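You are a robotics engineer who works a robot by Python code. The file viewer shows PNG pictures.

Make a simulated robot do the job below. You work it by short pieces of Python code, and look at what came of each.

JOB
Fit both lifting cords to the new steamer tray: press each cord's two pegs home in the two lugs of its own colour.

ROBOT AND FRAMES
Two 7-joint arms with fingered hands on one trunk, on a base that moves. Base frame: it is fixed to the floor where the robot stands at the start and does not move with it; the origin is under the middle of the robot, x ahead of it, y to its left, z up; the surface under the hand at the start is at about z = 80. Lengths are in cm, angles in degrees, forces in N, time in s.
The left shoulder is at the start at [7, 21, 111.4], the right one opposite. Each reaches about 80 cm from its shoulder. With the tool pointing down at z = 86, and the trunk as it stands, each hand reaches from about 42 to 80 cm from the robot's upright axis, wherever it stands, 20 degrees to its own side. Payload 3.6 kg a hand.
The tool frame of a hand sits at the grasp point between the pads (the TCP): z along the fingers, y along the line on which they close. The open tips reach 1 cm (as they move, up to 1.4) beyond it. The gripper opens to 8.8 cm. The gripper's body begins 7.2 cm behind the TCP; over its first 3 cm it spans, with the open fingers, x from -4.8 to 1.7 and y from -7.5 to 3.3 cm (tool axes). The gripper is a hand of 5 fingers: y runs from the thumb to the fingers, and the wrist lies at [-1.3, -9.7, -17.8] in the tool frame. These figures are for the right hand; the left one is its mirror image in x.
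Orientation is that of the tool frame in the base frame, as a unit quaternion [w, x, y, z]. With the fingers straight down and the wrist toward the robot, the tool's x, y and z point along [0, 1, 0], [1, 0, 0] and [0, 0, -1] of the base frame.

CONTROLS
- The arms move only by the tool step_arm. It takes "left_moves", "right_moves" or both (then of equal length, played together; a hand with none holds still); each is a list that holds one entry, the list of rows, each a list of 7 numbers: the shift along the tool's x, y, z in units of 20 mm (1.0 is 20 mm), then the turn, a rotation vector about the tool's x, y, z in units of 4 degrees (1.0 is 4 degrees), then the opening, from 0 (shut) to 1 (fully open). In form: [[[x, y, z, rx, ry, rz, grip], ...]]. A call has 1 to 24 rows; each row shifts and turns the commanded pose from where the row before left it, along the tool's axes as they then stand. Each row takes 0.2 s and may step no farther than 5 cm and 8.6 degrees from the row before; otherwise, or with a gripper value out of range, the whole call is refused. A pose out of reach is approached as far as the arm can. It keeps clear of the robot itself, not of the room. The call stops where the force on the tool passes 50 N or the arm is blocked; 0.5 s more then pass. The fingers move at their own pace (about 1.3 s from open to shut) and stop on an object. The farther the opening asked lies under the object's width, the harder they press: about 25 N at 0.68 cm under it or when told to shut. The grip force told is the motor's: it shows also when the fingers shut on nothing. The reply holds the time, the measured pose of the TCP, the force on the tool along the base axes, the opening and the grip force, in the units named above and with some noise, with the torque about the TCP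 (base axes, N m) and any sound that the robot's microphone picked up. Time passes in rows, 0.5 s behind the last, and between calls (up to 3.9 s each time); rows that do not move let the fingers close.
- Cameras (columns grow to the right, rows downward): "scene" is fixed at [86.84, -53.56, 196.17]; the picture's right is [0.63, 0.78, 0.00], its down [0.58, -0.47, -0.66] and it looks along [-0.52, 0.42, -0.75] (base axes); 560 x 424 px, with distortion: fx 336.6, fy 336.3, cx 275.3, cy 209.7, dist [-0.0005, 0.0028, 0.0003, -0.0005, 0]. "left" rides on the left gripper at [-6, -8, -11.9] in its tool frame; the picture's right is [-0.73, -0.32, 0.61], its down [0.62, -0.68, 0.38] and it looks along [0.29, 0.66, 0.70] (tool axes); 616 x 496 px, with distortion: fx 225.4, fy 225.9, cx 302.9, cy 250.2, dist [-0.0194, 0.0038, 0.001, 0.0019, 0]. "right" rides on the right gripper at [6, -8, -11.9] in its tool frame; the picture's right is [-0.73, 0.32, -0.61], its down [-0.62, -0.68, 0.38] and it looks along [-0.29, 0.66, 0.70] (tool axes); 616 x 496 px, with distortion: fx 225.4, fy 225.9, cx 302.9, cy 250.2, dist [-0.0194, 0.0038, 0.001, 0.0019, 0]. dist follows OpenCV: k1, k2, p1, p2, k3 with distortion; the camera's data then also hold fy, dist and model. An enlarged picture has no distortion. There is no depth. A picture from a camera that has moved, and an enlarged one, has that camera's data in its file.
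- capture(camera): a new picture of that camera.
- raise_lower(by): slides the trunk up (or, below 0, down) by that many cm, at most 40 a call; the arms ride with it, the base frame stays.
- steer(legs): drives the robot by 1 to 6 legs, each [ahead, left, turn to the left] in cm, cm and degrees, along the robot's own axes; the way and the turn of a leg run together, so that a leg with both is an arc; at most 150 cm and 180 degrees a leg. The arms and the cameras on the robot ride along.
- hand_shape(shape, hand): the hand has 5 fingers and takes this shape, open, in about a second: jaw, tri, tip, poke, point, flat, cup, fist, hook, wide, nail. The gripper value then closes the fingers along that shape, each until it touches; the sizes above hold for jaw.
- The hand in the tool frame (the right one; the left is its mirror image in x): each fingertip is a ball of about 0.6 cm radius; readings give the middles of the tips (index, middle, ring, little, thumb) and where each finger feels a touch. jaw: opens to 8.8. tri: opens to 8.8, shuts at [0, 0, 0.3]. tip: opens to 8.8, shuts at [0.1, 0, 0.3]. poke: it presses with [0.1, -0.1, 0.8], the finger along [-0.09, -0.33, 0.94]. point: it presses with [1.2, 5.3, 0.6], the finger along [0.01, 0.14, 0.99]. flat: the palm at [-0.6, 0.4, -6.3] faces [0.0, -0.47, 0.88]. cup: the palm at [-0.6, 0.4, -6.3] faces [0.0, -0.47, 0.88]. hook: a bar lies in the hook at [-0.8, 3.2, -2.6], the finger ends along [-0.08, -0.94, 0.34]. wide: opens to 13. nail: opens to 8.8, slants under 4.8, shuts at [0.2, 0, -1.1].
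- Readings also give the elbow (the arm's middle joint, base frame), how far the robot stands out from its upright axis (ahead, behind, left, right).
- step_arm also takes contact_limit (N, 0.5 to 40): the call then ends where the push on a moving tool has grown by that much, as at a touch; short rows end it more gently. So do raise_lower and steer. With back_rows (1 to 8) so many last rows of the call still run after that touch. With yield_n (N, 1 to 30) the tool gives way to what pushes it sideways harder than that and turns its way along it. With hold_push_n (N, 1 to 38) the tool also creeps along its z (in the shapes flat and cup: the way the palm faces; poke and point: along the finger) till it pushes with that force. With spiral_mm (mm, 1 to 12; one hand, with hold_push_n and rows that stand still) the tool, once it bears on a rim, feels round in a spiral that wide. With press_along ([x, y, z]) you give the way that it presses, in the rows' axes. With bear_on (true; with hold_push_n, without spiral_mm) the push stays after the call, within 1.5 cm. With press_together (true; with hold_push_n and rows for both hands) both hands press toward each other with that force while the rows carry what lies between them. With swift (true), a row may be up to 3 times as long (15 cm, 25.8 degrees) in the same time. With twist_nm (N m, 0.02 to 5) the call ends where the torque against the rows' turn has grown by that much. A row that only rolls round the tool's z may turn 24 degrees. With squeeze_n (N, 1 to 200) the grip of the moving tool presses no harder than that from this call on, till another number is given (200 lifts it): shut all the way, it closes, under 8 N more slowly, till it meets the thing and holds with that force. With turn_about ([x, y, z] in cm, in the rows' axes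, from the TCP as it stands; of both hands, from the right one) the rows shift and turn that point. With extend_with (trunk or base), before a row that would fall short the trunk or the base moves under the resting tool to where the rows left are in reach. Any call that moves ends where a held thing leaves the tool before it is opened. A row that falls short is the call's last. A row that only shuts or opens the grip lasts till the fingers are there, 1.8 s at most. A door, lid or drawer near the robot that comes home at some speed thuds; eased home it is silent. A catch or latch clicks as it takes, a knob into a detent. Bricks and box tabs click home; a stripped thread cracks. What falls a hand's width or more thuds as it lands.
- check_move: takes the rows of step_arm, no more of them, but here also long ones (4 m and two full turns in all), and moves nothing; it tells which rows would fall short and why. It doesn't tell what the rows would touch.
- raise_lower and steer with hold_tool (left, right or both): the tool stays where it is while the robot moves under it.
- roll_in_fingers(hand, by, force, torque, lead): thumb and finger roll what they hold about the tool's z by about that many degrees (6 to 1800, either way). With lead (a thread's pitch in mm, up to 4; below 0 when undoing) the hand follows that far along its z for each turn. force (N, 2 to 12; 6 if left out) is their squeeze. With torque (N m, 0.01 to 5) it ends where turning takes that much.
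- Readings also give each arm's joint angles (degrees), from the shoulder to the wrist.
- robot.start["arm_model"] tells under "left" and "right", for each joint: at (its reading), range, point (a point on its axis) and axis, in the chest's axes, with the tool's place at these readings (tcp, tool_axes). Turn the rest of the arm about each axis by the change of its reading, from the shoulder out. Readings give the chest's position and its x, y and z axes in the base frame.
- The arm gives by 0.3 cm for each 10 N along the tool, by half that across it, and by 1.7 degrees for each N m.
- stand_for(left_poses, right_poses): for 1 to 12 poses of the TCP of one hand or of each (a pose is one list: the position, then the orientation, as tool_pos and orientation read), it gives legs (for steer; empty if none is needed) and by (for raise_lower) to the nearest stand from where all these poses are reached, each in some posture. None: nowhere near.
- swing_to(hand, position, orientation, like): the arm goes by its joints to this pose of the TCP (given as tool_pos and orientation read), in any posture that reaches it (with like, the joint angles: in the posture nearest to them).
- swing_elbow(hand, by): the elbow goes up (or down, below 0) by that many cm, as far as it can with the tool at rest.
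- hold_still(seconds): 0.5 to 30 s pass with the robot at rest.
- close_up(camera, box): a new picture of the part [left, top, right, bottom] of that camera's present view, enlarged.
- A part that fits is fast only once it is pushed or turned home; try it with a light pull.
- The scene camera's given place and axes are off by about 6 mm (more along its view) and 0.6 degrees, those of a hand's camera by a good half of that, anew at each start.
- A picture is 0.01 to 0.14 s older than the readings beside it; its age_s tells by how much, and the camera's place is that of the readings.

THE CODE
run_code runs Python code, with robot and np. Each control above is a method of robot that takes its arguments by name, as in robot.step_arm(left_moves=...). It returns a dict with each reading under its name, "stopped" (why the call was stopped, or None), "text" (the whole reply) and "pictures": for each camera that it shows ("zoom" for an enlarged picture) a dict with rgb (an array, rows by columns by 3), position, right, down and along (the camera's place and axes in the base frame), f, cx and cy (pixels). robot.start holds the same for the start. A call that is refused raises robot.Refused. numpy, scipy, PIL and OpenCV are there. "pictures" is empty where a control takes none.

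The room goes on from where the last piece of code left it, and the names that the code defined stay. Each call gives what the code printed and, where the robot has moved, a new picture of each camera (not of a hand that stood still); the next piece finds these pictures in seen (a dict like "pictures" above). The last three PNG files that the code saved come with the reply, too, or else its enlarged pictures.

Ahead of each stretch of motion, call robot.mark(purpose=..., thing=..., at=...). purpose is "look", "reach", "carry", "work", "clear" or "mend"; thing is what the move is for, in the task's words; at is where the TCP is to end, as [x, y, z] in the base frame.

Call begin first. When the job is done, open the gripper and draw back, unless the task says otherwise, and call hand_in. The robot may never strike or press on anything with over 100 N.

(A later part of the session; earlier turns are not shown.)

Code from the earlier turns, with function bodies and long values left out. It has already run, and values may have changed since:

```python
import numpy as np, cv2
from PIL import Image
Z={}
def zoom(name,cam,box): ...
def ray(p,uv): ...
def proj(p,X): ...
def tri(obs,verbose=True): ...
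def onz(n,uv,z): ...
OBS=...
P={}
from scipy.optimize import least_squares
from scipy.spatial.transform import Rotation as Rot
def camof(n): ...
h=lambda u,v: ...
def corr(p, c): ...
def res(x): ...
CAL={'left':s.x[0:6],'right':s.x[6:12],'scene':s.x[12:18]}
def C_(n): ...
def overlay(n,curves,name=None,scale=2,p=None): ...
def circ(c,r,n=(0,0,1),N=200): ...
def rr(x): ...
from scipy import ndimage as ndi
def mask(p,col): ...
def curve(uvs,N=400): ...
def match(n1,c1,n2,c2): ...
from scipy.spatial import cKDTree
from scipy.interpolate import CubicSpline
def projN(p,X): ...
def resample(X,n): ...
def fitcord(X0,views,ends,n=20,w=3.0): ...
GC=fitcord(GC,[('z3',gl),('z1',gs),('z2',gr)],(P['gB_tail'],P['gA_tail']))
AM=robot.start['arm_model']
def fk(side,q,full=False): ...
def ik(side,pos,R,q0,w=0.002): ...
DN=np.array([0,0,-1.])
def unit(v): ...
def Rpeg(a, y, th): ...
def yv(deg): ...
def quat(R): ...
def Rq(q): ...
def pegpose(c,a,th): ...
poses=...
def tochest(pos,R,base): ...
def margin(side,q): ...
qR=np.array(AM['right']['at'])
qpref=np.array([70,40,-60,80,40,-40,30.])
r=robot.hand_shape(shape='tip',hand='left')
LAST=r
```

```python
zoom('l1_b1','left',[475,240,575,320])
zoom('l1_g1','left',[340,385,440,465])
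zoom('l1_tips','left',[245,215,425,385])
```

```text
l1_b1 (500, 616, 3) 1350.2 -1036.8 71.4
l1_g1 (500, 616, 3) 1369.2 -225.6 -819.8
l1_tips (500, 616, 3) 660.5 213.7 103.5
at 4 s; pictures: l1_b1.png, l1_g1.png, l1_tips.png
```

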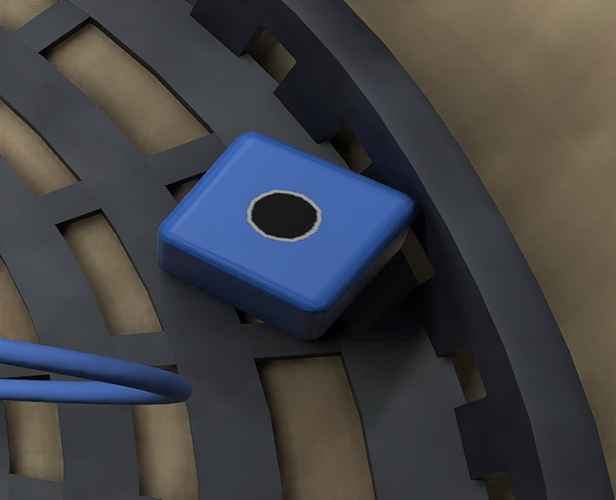

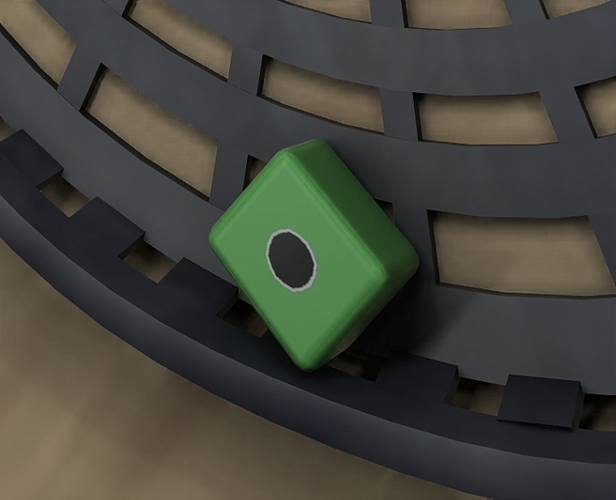

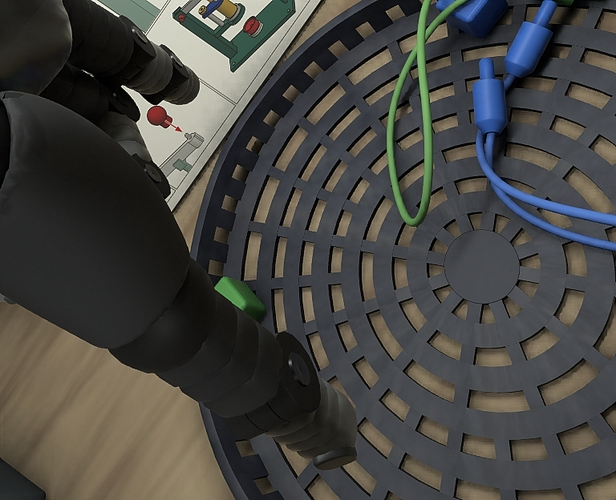

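```python
OBS['B1']+=[('l1_b1',(284,215))];OBS['G1']+=[('l1_g1',(291,260))];OBS['B2']+=[('r1_pegs',(358,192))];OBS['ctr']+=[('l1_tips',(482,266))]
OBS['lev_br']+=[('left1',(378,159)),('right1',(183,193))]
OBS['sp_bk']+=[('left1',(393,145))];OBS['tm_bk']+=[('left1',(500,174))];OBS['tm_top']+=[('right1',(167,250))];OBS['tm_fr']+=[('right1',(99,406))]
for k in list(OBS):
    if k[:2] in('bA','bB','gA','gB'): OBS.pop(k)
def shot(n):
    p=Z[n];return (camof(n),)+tuple(np.round(p['position'],0)) 
def bundle(verbose=True):
    global CAL,SHOT
    keys=list(OBS);shots=sorted({shot(n) for k in keys for n,_ in OBS[k] if camof(n)!='scene'})
    o=18+3*len(keys)
    def res(x):
        C={'left':x[0:6],'right':x[6:12],'scene':x[12:18]};r=[];cache={}
        for i,k in enumerate(keys):
            X=x[18+3*i:21+3*i]
            for n,uv in OBS[k]:
                if n not in cache:
                    c=C[camof(n)].copy()
                    if camof(n)!='scene': j=shots.index(shot(n));c=c+x[o+6*j:o+6*j+6]
                    cache[n]=corr(Z[n],c)
                s=0.7 if 'dist' in Z[n] else 1.5
                r+=list((proj(cache[n],X)-np.array(uv))/s)
        for c,sp,sr in(('left',.25,.25),('right',.25,.25),('scene',.5,.45)):
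            r+=list(C[c][:3]/sp)+list(np.degrees(C[c][3:])/sr)
        for j in range(len(shots)):
            r+=list(x[o+6*j:o+6*j+3]/0.04)+list(np.degrees(x[o+6*j+3:o+6*j+6])/0.08)
        g=lambda k:x[18+3*keys.index(k):21+3*keys.index(k)]
        for k in('B2','G1','G2'): r.append((g(k)[2]-g('B1')[2])/0.03)
        r.append((g('sp_bk')[2]-g('tm_bk')[2])/0.08);r.append((g('sp_bk')[2]-80.2)/0.5)
        return np.array(r)
    x0=np.concatenate([CAL['left'],CAL['right'],CAL['scene']]+[P[k] if k in P else tri(OBS[k])[0] for k in keys]+[np.zeros(6*len(shots))])
    s=least_squares(res,x0,loss='soft_l1',x_scale='jac')
    CAL={'left':s.x[0:6],'right':s.x[6:12],'scene':s.x[12:18]}
    SHOT={sh:s.x[o+6*j:o+6*j+6] for j,sh in enumerate(shots)}
    for i,k in enumerate(keys): P[k]=s.x[18+3*i:21+3*i]
    if verbose:
        for c in CAL: print(c,CAL[c][:3].round(2),np.degrees(CAL[c][3:]).round(2))
        print({k:P[k].round(2).tolist() for k in keys if k in('B1','B2','G1','G2','ctr','sp_bk')})
        print('big residuals',np.round(s.fun[np.abs(s.fun)>1.5],1))
def C_(n): return corr(Z[n],CAL[camof(n)]+SHOT.get(shot(n),0))
bundle()
DIM=dict(lp=1.5,rp=0.42,lc=2.4,rb=1.0,lk=0.7,rk=0.45)
def chroma(p,col):
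    a=ndi.gaussian_filter(p['rgb'].astype(float),(0.8,0.8,0));r,g,b=a[...,0],a[...,1],a[...,2]
    return ((g-np.maximum(r,b)) if col=='g' else (b-np.maximum(r,g)))/(a.max(2)+25)
def pegparts(S,a,D):
    # S: centre of the shoulder face; a: pin direction
    N=48
    pin=np.vstack([circ(S,D['rp'],a,N),circ(S+a*(D['lp']-0.12),D['rp'],a,N),circ(S+a*D['lp'],D['rp']-0.12,a,N)])
    body=np.vstack([circ(S,D['rb'],a,N),circ(S-a*D['lc'],D['rb'],a,N),circ(S-a*(D['lc']+D['lk']),D['rk'],a,N)])
    return pin,body
def hulls(p,S,a,D): return [cv2.convexHull(projN(p,X).astype(np.float32))[:,0,:] for X in pegparts(S,a,D)]
def sdist(H,pts):
    out=[]
    for h_ in H:
        A=h_.astype(float);B=np.roll(A,-1,0);e=B-A;l=np.linalg.norm(e,axis=1);k=l>1e-3;A=A[k];e=e[k]/l[k,None]
        n=np.c_[e[:,1],-e[:,0]]
        if ((A.mean(0)-A)*n).sum(1).mean()>0: n=-n
        out.append(((pts[:,None]-A[None])*n[None]).sum(2).max(1))
    return np.min(out,0)
def edgepts(p,ch,S,a,D,rng):
    H=hulls(p,S,a,D);E=[]
    for i,h_ in enumerate(H):
        c=resample(np.vstack([h_,h_[:1]]).astype(float),70 if i else 36)[:-1]
        t=np.roll(c,-1,0)-np.roll(c,1,0);n=np.c_[t[:,1],-t[:,0]];n/=np.linalg.norm(n,axis=1,keepdims=True)
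        if ((c.mean(0)-c)*n).sum(1).mean()>0: n=-n
        keep=sdist([H[1-i]],c)>2
        s=np.arange(-rng,rng+.01,0.5)
        for q,m in zip(c[keep],n[keep]):
            L=q+s[:,None]*m
            if L.min()<1 or L[:,0].max()>ch.shape[1]-2 or L[:,1].max()>ch.shape[0]-2: continue
            v=ndi.map_coordinates(ch,[L[:,1],L[:,0]],order=1);g=-np.gradient(v);j=g.argmax()
            if 1<j<len(s)-2 and v[max(j-8,0):j].max()-v[j:j+9].min()>0.1: E.append(L[j])
    return np.array(E).reshape(-1,2)
def fitpeg(views,S,a,col,free=(),rngs=(14,8,5,4),D=None,draw=True,prior=None):
    D=dict(D or DIM);ps=[C_(n) for n in views];chs=[chroma(p,col) for p in ps];S=np.array(S,float);a=unit(a)
    for rng in rngs:
        E=[edgepts(p,ch,S,a,D,rng) for p,ch in zip(ps,chs)]
        u=unit(np.cross(a,[0.3,0.2,1]));v=np.cross(a,u)
        def un(x):
            D2=dict(D)
            for i,k in enumerate(free): D2[k]=D[k]+x[5+i]
            return S+x[:3],unit(a+x[3]*u+x[4]*v),D2
        def r(x):
            S2,a2,D2=un(x)
            o=[sdist(hulls(p,S2,a2,D2),e) for p,e in zip(ps,E) if len(e)]+[x*0.5]
            if prior is not None: o.append(prior(S2,a2))
            return np.concatenate(o)
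        s=least_squares(lambda x:r(x-1),np.ones(5+len(free)),loss='cauchy',f_scale=1.2,diff_step=2e-3)
        S,a,D=un(s.x-1)
    if draw:
        tiles=[]
        for p,e in zip(ps,E):
            im=np.ascontiguousarray(p['rgb']).copy()
            for h_ in hulls(p,S,a,D): cv2.polylines(im,[np.round(h_*16).astype(np.int32)],True,(255,0,0),1,cv2.LINE_AA,4)
            for q in e: cv2.circle(im,(int(round(q[0])),int(round(q[1]))),1,(255,255,0),-1)
            t=np.zeros((500,616,3),np.uint8);t[:im.shape[0],:im.shape[1]]=im;tiles.append(t)
        Image.fromarray(np.hstack(tiles)).save(draw if isinstance(draw,str) else 'fit.png')
    return S,a,D,[len(e) for e in E],float(np.median(np.abs(s.fun)))
PEG={}
for k,vs in(('gA',['l1_pegs','r1_pegs','s_pegs','l_pegs','r_pegs']),('bB',['l1_pegs','r1_pegs','s_pegs','l_pegs','r_pegs']),('bA',['l1_pegs','s_pegs','l_pegs','r_pegs']),('gB',['r1_pegs','s_pegs','r_pegs'])):
    a=unit(P[k+'_tip']-P[k+'_tail']);S=P[k+'_tip']-1.5*a
    o=fitpeg(vs,S,a,k[0],free=tuple(DIM),draw=f'fit_{k}.png' if k=='gB' else False)
    PEG[k]=o[:2];print(k,o[0].round(2),o[1].round(2),{q:round(w,2) for q,w in o[2].items()},o[3:])
```

```text
left [-0.01  0.39 -0.31] [-0.2  -0.02  0.13]
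right [ 0.12 -0.15  0.18] [-0.15  0.18 -0.2 ]
scene [-0.01  0.28 -0.14] [-0.2   0.22 -0.14]
{'B1': [61.13, -1.84, 82.67], 'B2': [79.96, 3.77, 82.67], 'G1': [54.1, 21.54, 82.67], 'G2': [72.85, 27.21, 82.67], 'ctr': [66.81, 12.55, 80.41], 'sp_bk': [95.55, -6.96, 79.95]}
big residuals [-5.3  1.6]
gA [76.52 -0.66 81.02] [-0.64 -0.63 -0.44] {'lp': np.float64(1.6), 'rp': np.float64(0.4), 'lc': np.float64(2.47), 'rb': np.float64(0.84), 'lk': np.float64(0.59), 'rk': np.float64(0.42)} ([81, 85, 79, 81, 89], 0.5690702826546055)
bB [75.82  2.14 81.39] [ 0.4 -0.9  0.2] {'lp': np.float64(1.6), 'rp': np.float64(0.42), 'lc': np.float64(2.33), 'rb': np.float64(0.88), 'lk': np.float64(0.66), 'rk': np.float64(0.43)} ([86, 83, 75, 81, 86], 0.5030667488498648)
bA [74.81  6.22 81.37] [ 0.85 -0.52  0.04] {'lp': np.float64(1.62), 'rp': np.float64(0.42), 'lc': np.float64(2.37), 'rb': np.float64(0.88), 'lk': np.float64(0.65), 'rk': np.float64(0.43)} ([72, 74, 63, 75], 0.5174744259017561)
gB [79.7  -2.35 80.65] [-0.61 -0.71 -0.36] {'lp': np.float64(1.62), 'rp': np.float64(0.38), 'lc': np.float64(2.34), 'rb': np.float64(0.83), 'lk': np.float64(0.64), 'rk': np.float64(0.36)} ([85, 85, 61], 0.4701626364992665)
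at 4 s; pictures: fit_gB.png
```

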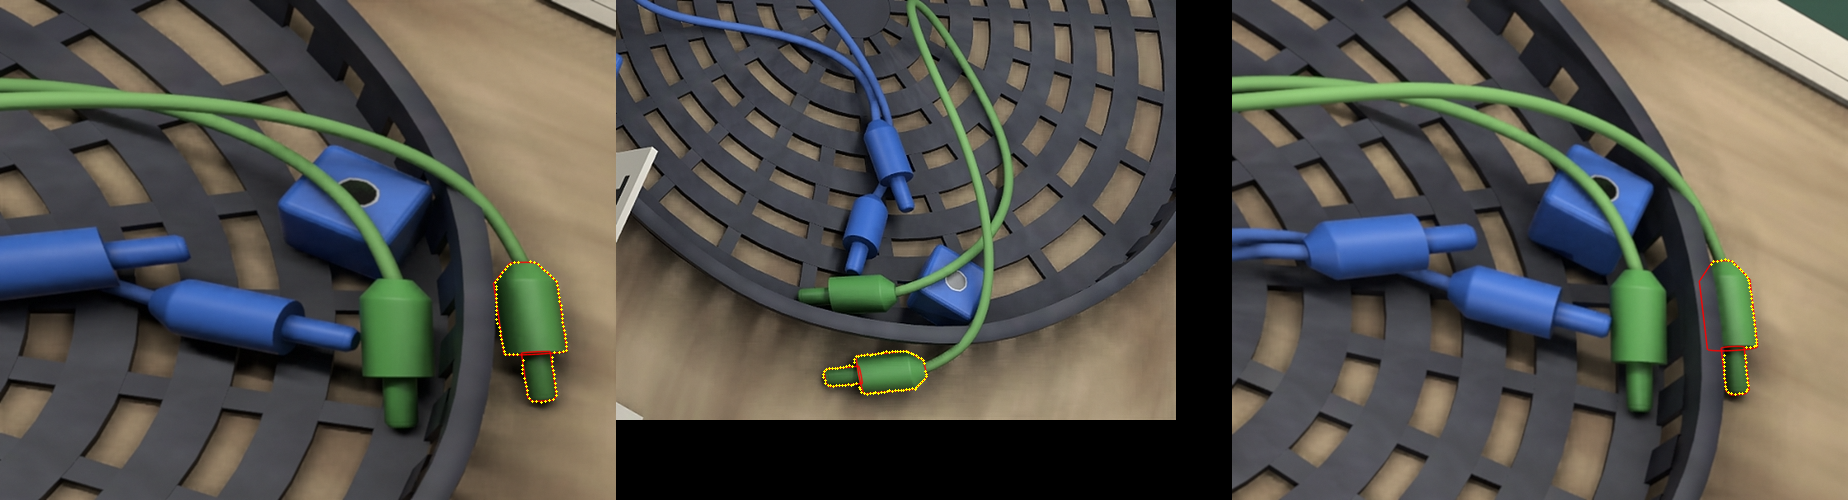

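```python
DIM=dict(lp=1.6,rp=0.4,lc=2.4,rb=0.85,lk=0.6,rk=0.42)
def pose(r,side='left'): return np.array(r[side+'_tool_pos']),Rq(r[side+'_orientation'])
p0,R0=pose(LAST)
def onx(n,uv,x):
    o,d=ray(C_(n),uv);o=R0.T@(o-p0);d=R0.T@d;return o+d*(x-o[0])/d[0]
for nm,uv,x in[('idxPIP',(137,45),-0.7),('idxDIP',(178,72),-0.6),('idxtip',(184,88),0),('midPIP',(122,103),0.3),('midDIP',(155,180),0.3),('thIP',(297,368),-0.8),('thtip',(330,447),0)]:
    print(nm,onx('l1_tips',uv,x).round(2))
for nm,uv,x in[('idxMCP',(312,272),-0.5),('idxPIP',(305,329),-0.7),('idxDIP',(310,356),-0.6),('idxtip',(324,369),0),('mid?',(272,281),0.3),('thIP',(180,240),-0.8)]:
    print('scene',nm,onx('s1_hand',uv,x).round(2))
zoom('l1_f','left',[235,205,320,290])
T=lambda v:p0+R0@np.array(v,float)
cv=[([T(t)],(255,0,0)) for t in LAST['left_fingertips']]+[([T([0,0,0])],(255,255,0))]
for z in(0,-1,-2,-3): cv.append(([T([0.85,y,z]) for y in np.linspace(-2,5,8)],(0,255,0)))
overlay('l1_f',cv);overlay('s1_hand',cv)
```

```text
idxPIP [-0.7   3.41 -2.68]
idxDIP [-0.6   3.6  -0.98]
idxtip [0.   4.27 0.24]
midPIP [ 0.3   2.38 -2.56]
midDIP [ 0.3   0.12 -2.31]
thIP [-0.8  -4.65 -1.85]
thtip [ 0.   -5.53 -0.24]
scene idxMCP [-0.5   2.55 -5.81]
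scene idxPIP [-0.7   3.57 -1.94]
scene idxDIP [-0.6   4.38 -0.24]
scene idxtip [0.   5.15 0.69]
scene mid? [ 0.3   0.61 -2.05]
scene thIP [-0.8  -4.46 -1.19]
l1_f (500, 616, 3) 1325.5 458.1 266.4
at 4 s; pictures: l1_f.png, ov_l1_f.png, ov_s1_hand.png
```

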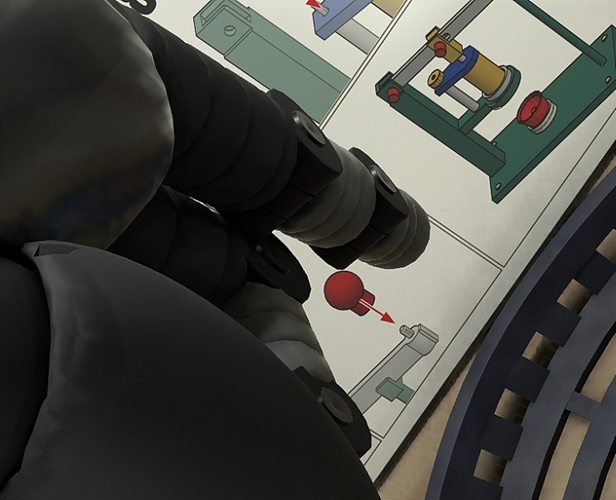

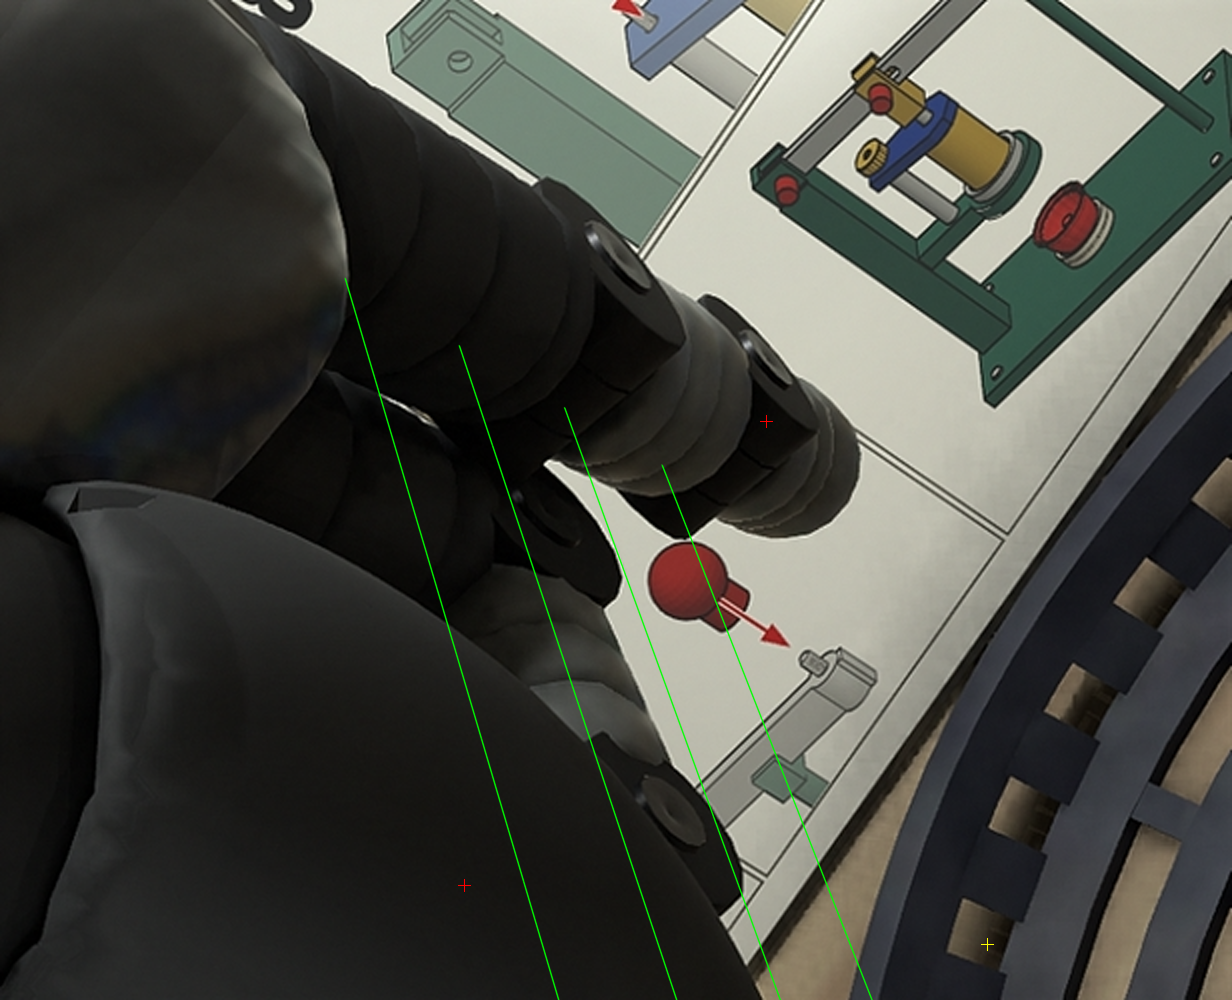

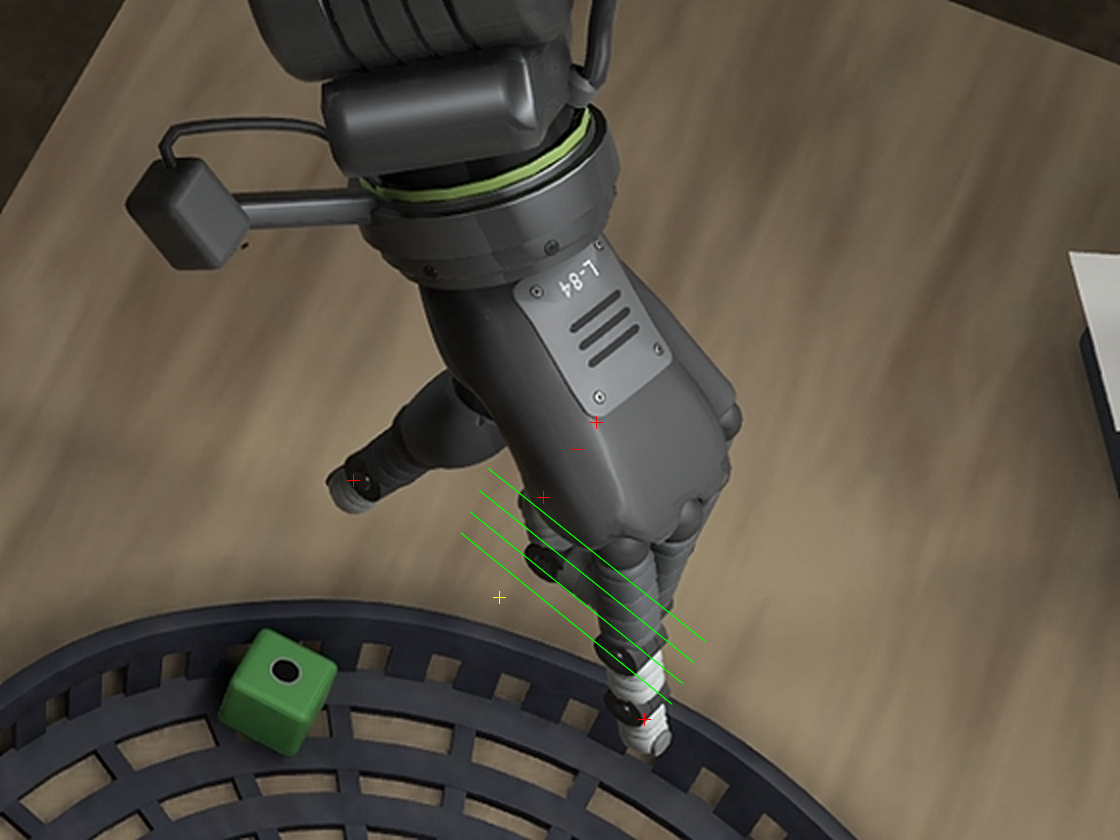

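```python
def centre_refine(n,uvs,col,w=9):
    p=C_(n);ch=chroma(p,col);c=curve(uvs,60);t=np.gradient(c,axis=0);nn=np.c_[t[:,1],-t[:,0]];nn/=np.linalg.norm(nn,axis=1,keepdims=True)
    s=np.arange(-w,w+.1,0.5);o=[]
    for q,m in zip(c,nn):
        L=q+s[:,None]*m;v=np.clip(ndi.map_coordinates(ch,[L[:,1],L[:,0]],order=1)-0.06,0,0.1)
        o.append(q+m*(v@s)/max(v.sum(),1e-6))
    return ndi.gaussian_filter1d(np.array(o),1.5,axis=0,mode='nearest')
cl=centre_refine('l1_pegs',[(258,89),(205,99),(160,120),(122,160),(100,205),(91,260),(92,330),(101,400),(104,470)],'g',12)
cr=centre_refine('r1_pegs',[(521,260),(495,218),(455,182),(400,151),(330,126),(250,110),(170,102),(80,100),(10,101)],'g',12)
cs=centre_refine('s_pegs',[(310,366),(338,351),(359,326),(369,295),(373,258),(367,205),(353,155),(333,105),(312,60)],'g',8)
def strand(views,X0,n=8):
    K=resample(X0,n);t=np.linspace(0,1,n);T=[(C_(nm),cKDTree(resample(c,3000))) for nm,c in views]
    def r(x):
        K_=x.reshape(-1,3);X=CubicSpline(t,K_)(np.linspace(0,1,40))
        return np.concatenate([tr.query(projN(p,X))[0] for p,tr in T]+[(K_-K).ravel()*0.3,np.diff(K_,3,axis=0).ravel()])
    s=least_squares(r,K.ravel());print('res',np.abs(s.fun).mean())
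    return CubicSpline(t,s.x.reshape(-1,3))(np.linspace(0,1,41))
ST=strand([('l1_pegs',cl),('r1_pegs',cr),('s_pegs',cs)],GC[3:50]+[0,0.1,-0.3])
print(ST[::3].round(2))

def mkpath(way,p0,R0,g0,vmax=2.6,wmax=7.0,nmin=3):
    """smooth path through way=[(pos,R,grip),...]; returns list of (pos,R,grip)"""
    Ps=np.array([p0]+[w[0] for w in way],float);Rs=[R0]+[w[1] for w in way];Gs=np.array([g0]+[w[2] for w in way],float)
    from scipy.interpolate import PchipInterpolator
    from scipy.spatial.transform import RotationSpline
    d=[max(np.linalg.norm(Ps[i+1]-Ps[i])/vmax,np.degrees(Rot.from_matrix(Rs[i].T@Rs[i+1]).magnitude())/wmax,0.3) for i in range(len(way))]
    t=np.r_[0,np.cumsum(d)]
    fp=PchipInterpolator(t,Ps) if len(way)>1 else (lambda s:Ps[0]+np.outer(s/t[-1],Ps[1]-Ps[0]))
    Re=Rs[-1];rv=np.array([Rot.from_matrix(R@Re.T).as_rotvec() for R in Rs])
    fr=PchipInterpolator(t,rv)
    n=max(nmin,int(np.ceil(t[-1]*1.15))+1)
    while True:
        w=np.ones(n)
        if n>=5: w[0]=0.55;w[-1]=0.35;w[-2]=0.7
        s=np.cumsum(w)/w.sum()*t[-1]
        out=[(p,Rot.from_rotvec(v).as_matrix()@Re,float(np.interp(u,t,Gs))) for p,v,u in zip(fp(s),fr(s),s)]
        rows=torows(out,p0,R0)
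        if np.linalg.norm(rows[:,:3],axis=1).max()*2<4.8 and np.linalg.norm(rows[:,3:6],axis=1).max()*4<8.4: return out
        n+=1
def torows(path,p,R):
    rows=[]
    for p2,R2,g in path:
        rows.append(np.r_[R.T@(p2-p)/2,np.degrees(Rot.from_matrix(R.T@R2).as_rotvec())/4,np.clip(g,0,1)]);p,R=p2,R2
    return np.array(rows)
GRIP=1.0
def brief(r):
    print('stopped:',r['stopped'],'| t',r['clock'],'| pos',r['left_tool_pos'],'| F',r['left_ft_force'],'T',r['left_ft_torque'],'| w',r['left_gripper_width'],'gf',r['left_finger_force'],'| q',r['left_joint angles'],'| chest z',r['chest position'][2])
    known=('clock','left_tool_pos','left_orientation','left_ft','left_gripper','left_finger_force','left_shape','left_joint','left_elbow','right_','trunk','robot x','stands','chest')
    for l in r['text'].split('\n'):
        if not l.startswith(known): print('   ',l)
def go(way,dry=False,vmax=2.6,wmax=7.0,nmin=3,extra=(),start=None,**kw):
    global LAST,GRIP,CMD
    p,R=start if start is not None else pose(LAST)
    path=mkpath(way,p,R,GRIP,vmax,wmax,nmin)
    path+=[(path[-1][0],path[-1][1],g) for g in extra]
    rows=torows(path,p,R)
    if dry:
        print(len(rows),'rows');print(robot.check_move(left_moves=[rows[:24].tolist()])['text']);return path
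    for i in range(0,len(rows),24):
        LAST=robot.step_arm(left_moves=[rows[i:i+24].tolist()],**kw)
        if LAST['stopped']: break
    GRIP=path[-1][2];CMD=path[-1][:2]
    brief(LAST);p2,R2=pose(LAST)
    print('err',(p2-CMD[0]).round(2),np.degrees(Rot.from_matrix(R2@CMD[1].T).as_rotvec()).round(1))
    return LAST
def ikhere(p,R,q0=None):
    cp=np.array(LAST['chest position']);ca=np.array(LAST['chest axes']).T
    q,e=ik('left',ca.T@(p-cp),ca.T@R,np.array(LAST['left_joint angles']) if q0 is None else q0);return q.round(0),round(e,2),margin('left',q).min().round(0)
i=np.argmin(np.abs(ST[:,1]-3.5));CP=ST[i];CD=unit(ST[i-2]-ST[i+2]);print(CP,CD)
Rc=Rpeg([CD[0],CD[1],0],np.cross([CD[0],CD[1],0],DN),85);print(Rc.round(2),ikhere(CP,Rc))
print(ikhere(*pegpose([85,-4,80.7],[-0.43,-0.9,-0.1],50),qpref))
_=go([(CP+[0,0,5],Rc,0.27)],dry=True)
```

```text
res 0.26191664256012326
[[81.64  0.22 81.9 ]
 [81.87  0.95 82.3 ]
 [81.96  1.63 82.64]
 [81.92  2.27 82.96]
 [81.75  2.88 83.28]
 [81.46  3.48 83.65]
 [81.08  4.04 84.03]
 [80.61  4.54 84.41]
 [80.12  5.03 84.73]
 [79.63  5.53 84.96]
 [79.12  6.02 85.1 ]
 [78.58  6.46 85.2 ]
 [77.99  6.85 85.37]
 [77.33  7.14 85.73]]
[81.46423179  3.48159646 83.64800085] [ 0.43884496 -0.753555   -0.48945885]
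[[-0.5   0.86  0.04]
 [ 0.86  0.5  -0.08]
 [-0.09  0.   -1.  ]] (array([ 73.,  18., -89.,  59.,  41., -66.,  86.]), np.float64(0.0), np.float64(15.0))
(array([ 65.,   1., -33.,  11.,  80., -48., -31.]), np.float64(3.32), np.float64(9.0))
13 rows
every row is in reach
left fingertips at the last pose, as now bent (base frame): [[85.5, 5.9, 88.5], [80.6, 4.3, 92.2], [79.6, 5.3, 92.9], [78.9, 6.1, 93.0], [77.1, 1.0, 88.6]]
at 4 s; pictures: scene
```

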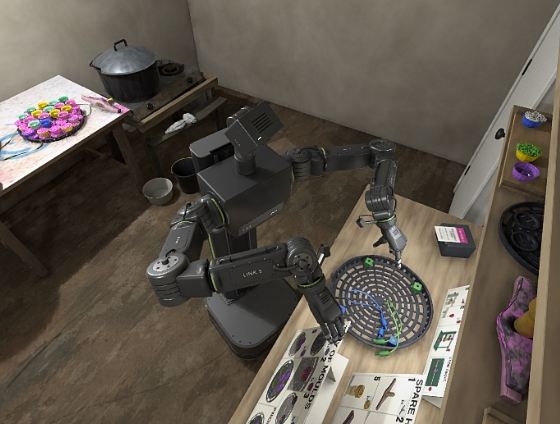

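```python
Sg,ag=PEG['gB'];cg=Sg-1.3*ag
def Rz(d): return Rot.from_euler('z',d,degrees=True).as_matrix()
for c,rot in[((81.5,-5.5),15),((81.5,-5.5),25),((82,-5),35),((83,-4),35),((82,-5),45),((83,-3.5),45)]:
    a=Rz(rot)@ag;cp=np.r_[c,80.7]+Rz(rot)@(CP-cg);cp[2]=83.2
    a[2]=-0.15
    print(c,rot,'pinch',cp.round(1),'r',np.hypot(cp[0]-67,cp[1]-12.65).round(1),ikhere(cp,Rz(rot)@Rc,np.array([73,18,-89,59,41,-66,86.])),'grasp',ikhere(*pegpose(np.r_[c,80.7],a,50),qpref))
```

```text
(81.5, -5.5) 15 pinch [81.2 -0.5 83.2] r 19.3 (array([ 73.,   6., -89.,  47.,  39., -75.,  98.]), np.float64(0.0), np.float64(6.0)) grasp (array([ 65.,  -0., -32.,  11.,  76., -51., -30.]), np.float64(0.68), np.float64(9.0))
(81.5, -5.5) 25 pinch [80.3 -0.6 83.2] r 18.8 (array([ 74.,   3., -91.,  43.,  42., -80., 107.]), np.float64(0.0), np.float64(1.0)) grasp (array([ 58.,   7., -44.,  33.,  74., -46.,  -5.]), np.float64(0.01), np.float64(30.0))
(82, -5) 35 pinch [80.  -0.4 83.2] r 18.4 (array([  78.,   -3., -104.,   34.,   57.,  -80.,  114.]), np.float64(0.0), np.float64(1.0)) grasp (array([ 56.,  12., -53.,  44.,  67., -39.,  18.]), np.float64(0.0), np.float64(35.0))
(83, -4) 35 pinch [81.   0.6 83.2] r 18.5 (array([ 74.,  -4., -91.,  27.,  45., -80., 108.]), np.float64(0.0), np.float64(1.0)) grasp (array([ 57.,  10., -50.,  38.,  69., -40.,  11.]), np.float64(0.0), np.float64(33.0))
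(82, -5) 45 pinch [79.2 -0.8 83.2] r 18.2 (array([  79.,  -12., -120.,   18.,   75.,  -80.,  116.]), np.float64(0.01), np.float64(1.0)) grasp (array([ 54.,  15., -58.,  53.,  51., -38.,  45.]), np.float64(0.0), np.float64(38.0))
(83, -3.5) 45 pinch [80.2  0.7 83.2] r 17.8 (array([ 74., -13., -93.,  11.,  49., -80., 110.]), np.float64(0.2), np.float64(1.0)) grasp (array([ 56.,  15., -57.,  49.,  55., -37.,  39.]), np.float64(0.0), np.float64(38.0))
at 4 s; pictures: none, as the robot has not moved
```

```python
robot.mark(purpose='reach',thing='green cord',at=(CP+[0,0,0.3]).round(1).tolist())
r=go([(CP+[-2.5,1,9.5],Rc,0.3),(CP+[0,0,4.2],Rc,0.25)])
zoom('l2','left',[262,235,402,365])
zoom('r2','right',[50,150,160,255])
zoom('s2','scene',[355,300,425,360])
```

```text
stopped: None | t 8.3 | pos [81.41, 3.43, 87.75] | F [1.4, -0.7, -0.5] T [-0.01, -0.01, -0.01] | w 1.95 gf 0.0 | q [89.4, 18.6, -112.4, 65.2, 59.1, -60.6, 94.4] | chest z 116.7
    left_fingertips: [[-0.02, 1.58, 0.33], [0.79, -0.33, -3.99], [2.04, -0.59, -4.67], [3.09, -0.72, -5.21], [-0.03, -1.86, 0.33]]
    left joints allow a turn about the tool's z of: [50.0, -40.0]
err [-0.05 -0.05 -0.1 ] [-0.1  0.1 -0.3]
l2 (500, 616, 3) 866.1 196.1 58.4
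r2 (500, 616, 3) 1046.9 1247.9 478.3
s2 (420, 560, 3) 2356.1 -523.4 -632.7
at 8 s; pictures: scene, left, l2.png, r2.png, s2.png
```

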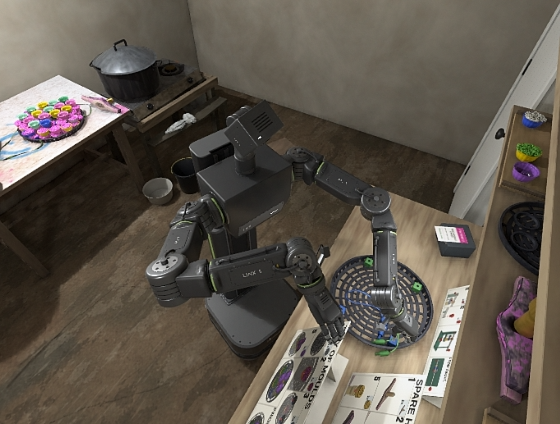

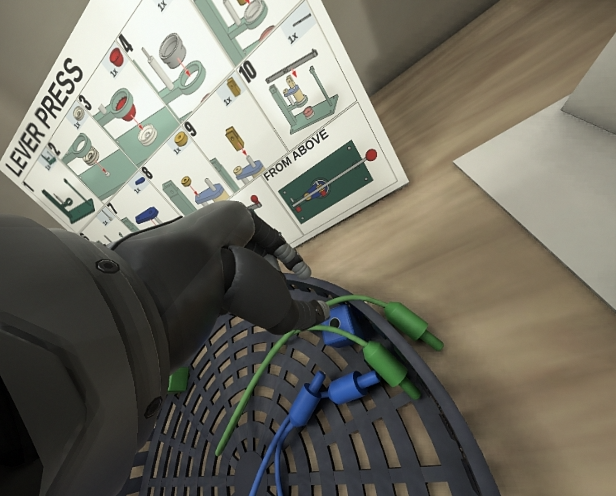

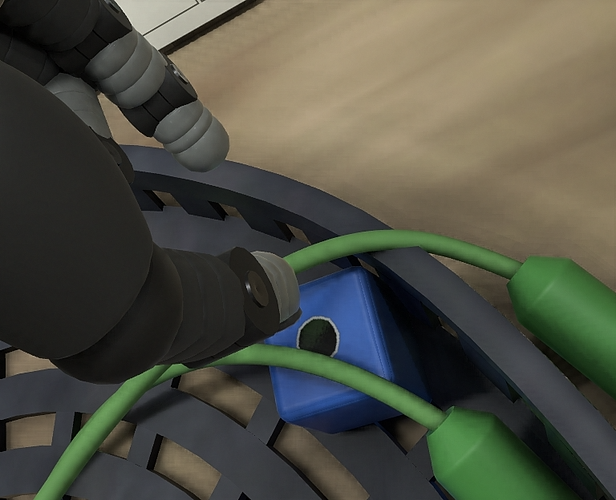

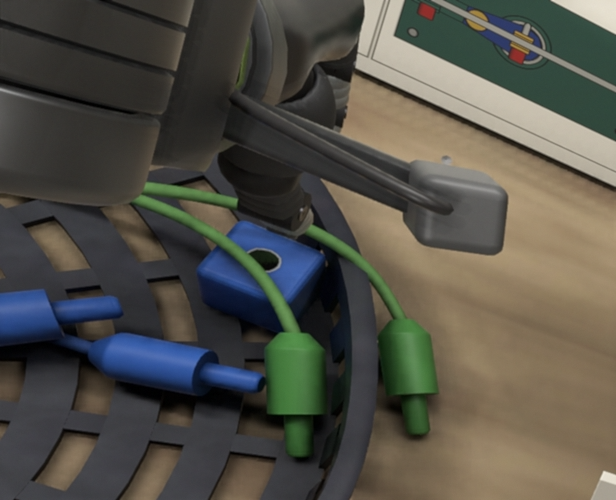

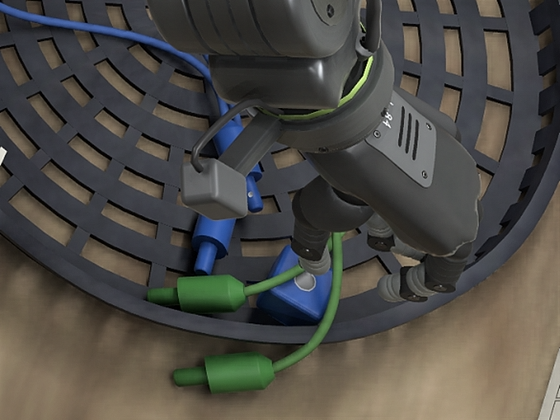

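```python
Z['left2']=seen['left']
def crops(items,name='crops.png',half=14):
    tiles=[];out={}
    for k,cam,full in items:
        u,v=proj(C_(full),P[k]);w=50
        H,W=Z[full]['rgb'].shape[:2];u=np.clip(u,w,W-w);v=np.clip(v,40,H-40)
        n=f'{cam[0]}{full[-1]}_{k}';Z[n]=robot.close_up(camera=cam,box=[int(u-w),int(v-40),int(u+w),int(v+40)])['pictures']['zoom']
        q=proj(C_(n),P[k]);im=Z[n]['rgb'];x0,y0=int(q[0])-50,int(q[1])-50
        t=np.array(Image.fromarray(im).crop((x0,y0,x0+100,y0+100)).resize((400,400),Image.BICUBIC))
        cv2.drawMarker(t,(int((q[0]-x0+.5)*4),int((q[1]-y0+.5)*4)),(255,0,0),cv2.MARKER_CROSS,14,1)
        tiles.append(t);out[k]=(n,x0,y0);print(k,n,x0,y0,q.round(1))
    Image.fromarray(np.hstack(tiles)).save(name);return out
cr_=crops([('B2','left','left2'),('lev_br','left','left2'),('sp_bk','left','left2'),('ctr','left','left2')])
zoom('l2_pegs','left',[280,280,460,440])
overlay('l2',[(ST,(255,0,0)),([CP],(255,255,0))])
```

```text
B2 l2_B2 261 204 [311.9 254.5]
lev_br l2_lev_br 256 206 [307.  256.5]
sp_bk l2_sp_bk 260 206 [310.2 256.7]
ctr l2_ctr 261 387 [311.8 437.2]
l2_pegs (500, 616, 3) 696.6 98.9 -92.1
at 8 s; pictures: crops.png, l2_pegs.png, ov_l2.png
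```

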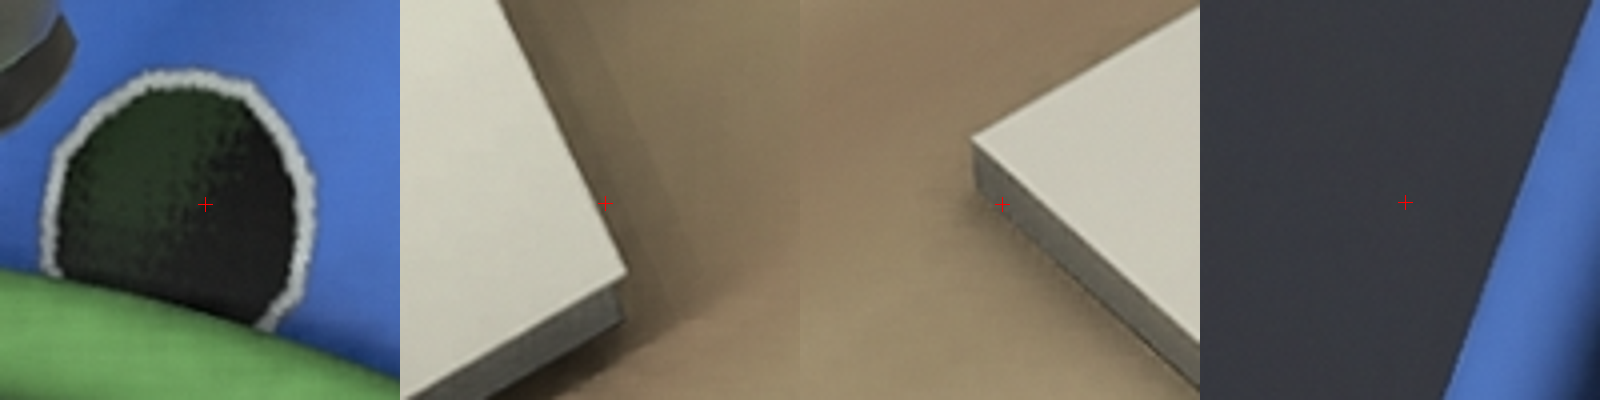

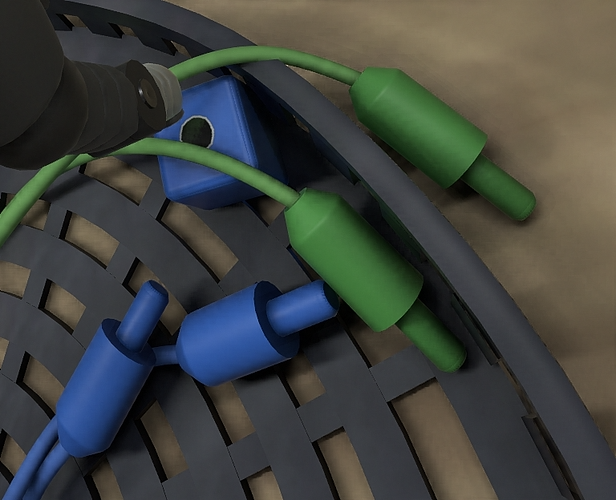

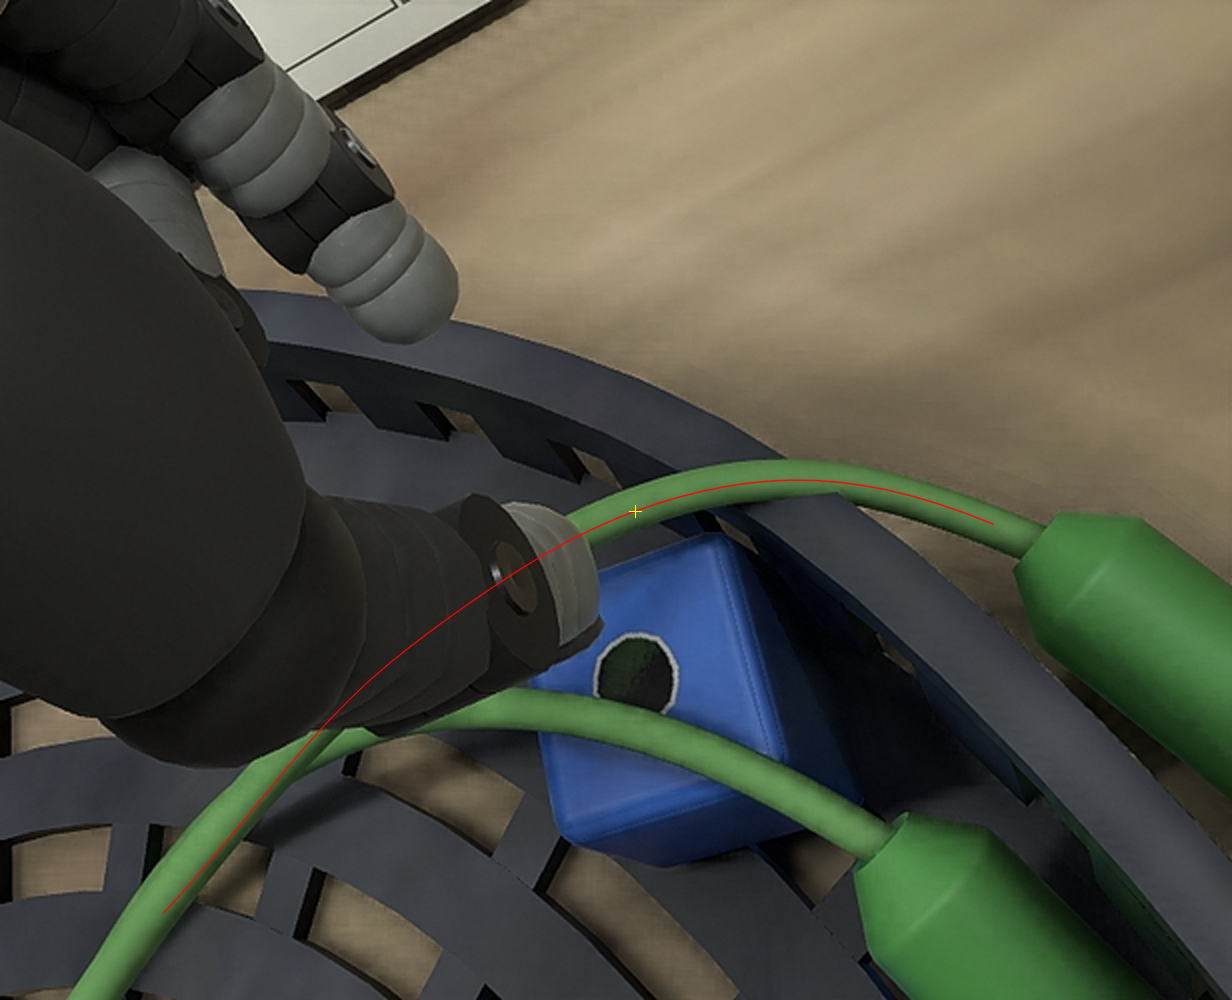

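```python
def addcrop(cr,k,x,y): n,x0,y0=cr[k];OBS[k].append((n,(x0+(x%400)/4-0.5,y0+y/4-0.5)))
addcrop(cr_,'B2',178,215);addcrop(cr_,'lev_br',627,272);addcrop(cr_,'sp_bk',972,137)
B2old=P['B2'].copy();bundle()
CP2=CP+(P['B2']-B2old);print(CP2)
tgt=CP2-Rc@np.array([0,-0.1,0.35])
r=go([(tgt,Rc,0.18)],vmax=1.4,extra=(0.0,),squeeze_n=12)
zoom('l3','left',[262,235,402,365])
```

```text
left [ 0.04  0.43 -0.37] [-0.23 -0.04  0.12]
right [ 0.1  -0.12  0.11] [-0.17  0.17 -0.22]
scene [-0.    0.24 -0.1 ] [-0.19  0.18 -0.16]
{'B1': [61.04, -1.84, 82.71], 'B2': [79.86, 3.78, 82.71], 'G1': [54.01, 21.51, 82.7], 'G2': [72.73, 27.19, 82.71], 'ctr': [66.7, 12.53, 80.46], 'sp_bk': [95.91, -6.99, 79.93]}
big residuals [ 1.8 -6.6  1.5 -2.2 -2.   1.7]
[81.36423377  3.49206005 83.68609071]
stopped: None | t 10.9 | pos [81.43, 3.64, 84.2] | F [0.3, -0.1, 2.5] T [0.04, -0.01, 0.01] | w 0.0 gf 5.2 | q [87.2, 16.7, -115.4, 61.8, 58.7, -57.3, 96.4] | chest z 116.15
    left_fingertips: [[-0.07, 0.77, 0.35], [0.82, -0.38, -4.04], [2.08, -0.6, -4.77], [3.03, -0.74, -5.29], [0.04, -0.5, 0.29]]
    left_touch: [[-0.27, 0.99, 1.05], -, -, -, -]
    left joints allow a turn about the tool's z of: [50.0, -40.0]
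err [-0.01  0.07  0.17] [-0.  -0.1  0.4]
l3 (500, 616, 3) 866.1 196.1 58.4
at 12 s; pictures: scene, left, l3.png
```

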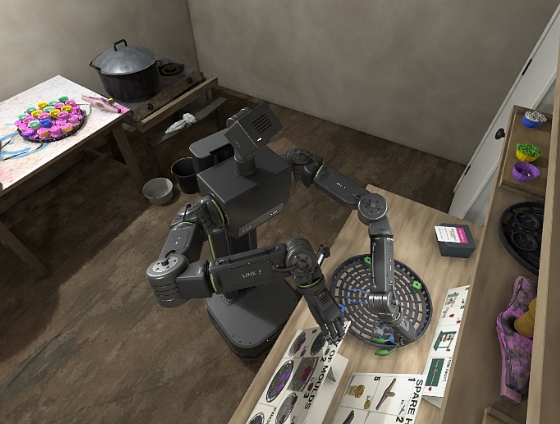

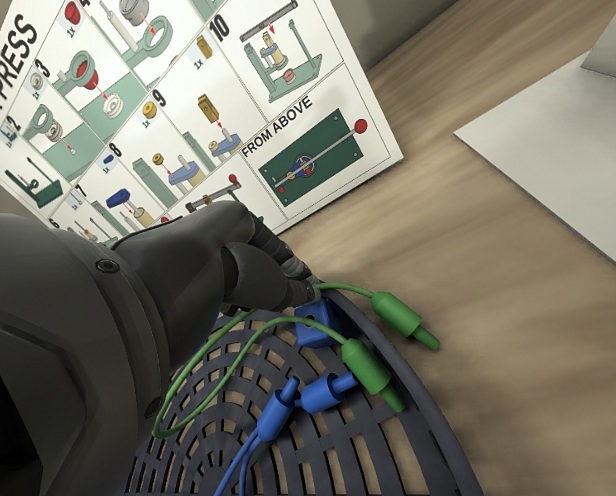

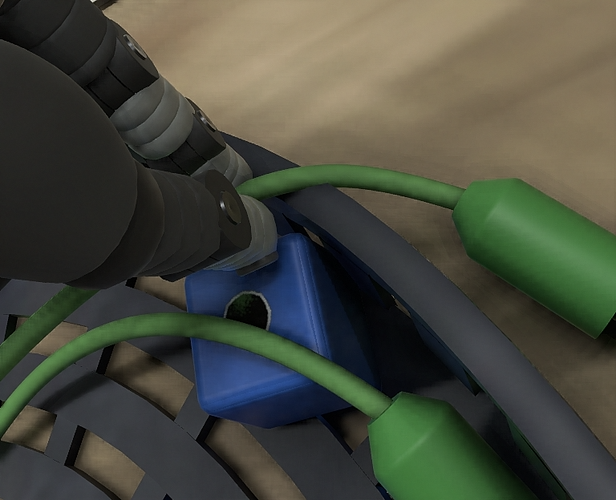

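```python
zoom('s3','scene',[365,305,425,355])
zoom('l3b','left',[265,245,345,325])
zoom('r3','right',[60,160,160,250])
p0,R0=pose(LAST);print(p0+R0@np.array([-0.27,0.99,1.05]),[ (p0+R0@np.array(t)).round(2) for t in LAST['left_fingertips']])
```

```text
s3 (420, 560, 3) 2828.0 -726.3 -801.4
l3b (500, 616, 3) 1410.0 295.4 32.3
r3 (500, 616, 3) 1222.3 1376.4 502.2
[82.46815757  3.83391107 83.18013366] [array([82.14,  3.95, 83.86]), array([80.5 ,  4.45, 88.15]), array([79.64,  5.48, 88.77]), array([79.01,  6.26, 89.2 ]), array([80.99,  3.4 , 83.91])]
at 12 s; pictures: s3.png, l3b.png, r3.png
```

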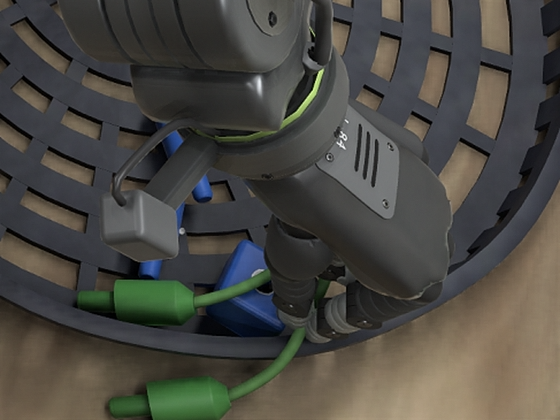

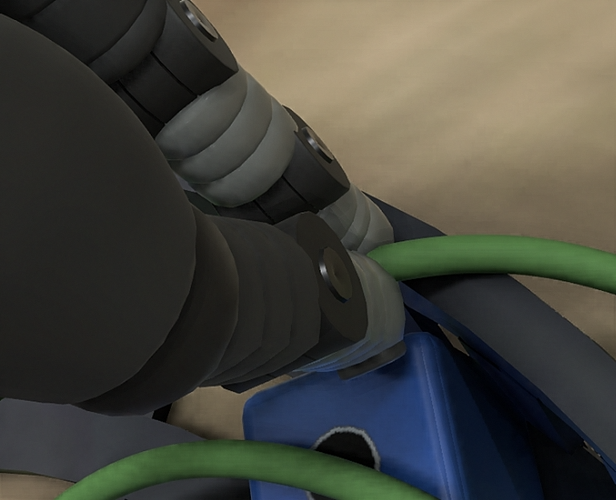

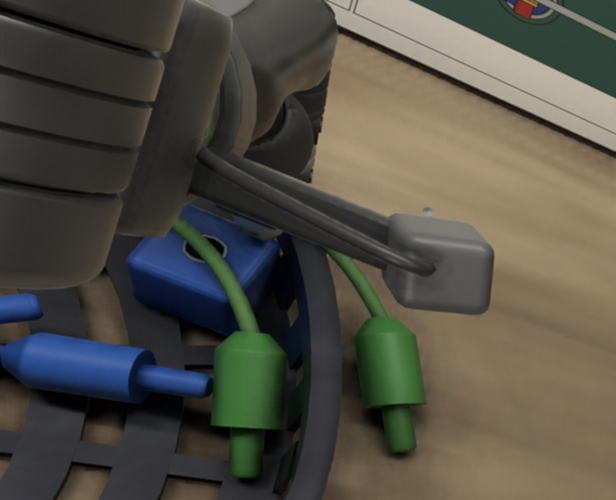

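```python
r=robot.capture(camera='left');print(r.keys());
LAST=robot.hold_still(seconds=0.5);brief(LAST)
cl=centre_refine('l3',[(245,190),(285,178),(330,175),(375,179),(420,190),(458,200)],'g',14)
cs=centre_refine('s3',[(301,330),(294,348),(281,366),(262,381),(236,394)],'g',10)
X=strand([('l3',cl),('s3',cs)],ST[14::-1],n=5)
p0,R0=pose(LAST);print(((X[::8]-p0)@R0).round(2));print(X[::8].round(2))
print(fitpeg(['l3','s3','r3'],*PEG['gB'],'g',draw=False,rngs=(20,12,6,4))[:2],PEG['gB'])
```

```text
dict_keys(['stopped', 'text', 'taken', 'pictures'])
stopped: None | t 12.6 | pos [81.48, 3.6, 84.23] | F [0.1, -0.1, 1.8] T [0.03, -0.03, 0.0] | w 0.0 gf 11.9 | q [87.2, 16.7, -115.4, 61.9, 58.7, -57.3, 96.4] | chest z 116.15
    left_mean force: [0.18, 0.17, 1.39]
    left_fingertips: [[-0.1, 0.3, 0.38], [0.75, -0.19, -4.88], [2.14, -0.26, -5.54], [3.05, -0.52, -5.95], [0.3, -0.6, 0.31]]
    left_touch: [[0.07, 0.73, 1.03], -, -, -, -]
res 0.1277576434086286
[[-0.55 -0.23  0.44]
 [-1.12 -0.41  0.6 ]
 [-1.66 -0.64  0.79]
 [-2.2  -1.    1.05]
 [-2.73 -1.48  1.33]
 [-3.2  -2.01  1.54]]
[[81.58  2.98 83.84]
 [81.72  2.38 83.73]
 [81.8   1.79 83.58]
 [81.78  1.13 83.38]
 [81.65  0.41 83.15]
 [81.44 -0.28 82.97]]
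(array([79.50419674, -1.95603498, 80.11403209]), array([-0.60404353, -0.70959924, -0.3627676 ])) (array([79.70112439, -2.34737589, 80.64566605]), array([-0.60552582, -0.70809766, -0.36323022]))
at 13 s; pictures: scene
```

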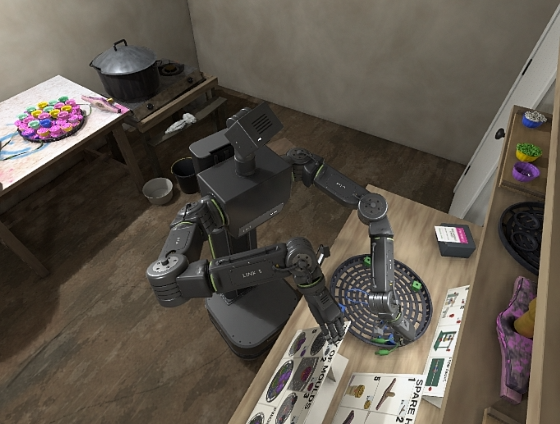

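```python
zoom('l3c','left',[262,235,402,365])
zoom('s3c','scene',[365,305,425,355])
cl=centre_refine('l3c',[(255,187),(285,178),(330,175),(375,179),(420,190),(458,200)],'g',16)
cv=[([p0+R0@np.array(t)],(255,0,0)) for t in LAST['left_fingertips'][::4]]+[(X,(255,255,0))]
overlay('l3c',cv);overlay('s3c',cv)
```

```text
l3c (500, 616, 3) 866.1 196.1 58.4
s3c (420, 560, 3) 2828.0 -726.3 -801.4
at 13 s; pictures: s3c.png, ov_l3c.png, ov_s3c.png
```

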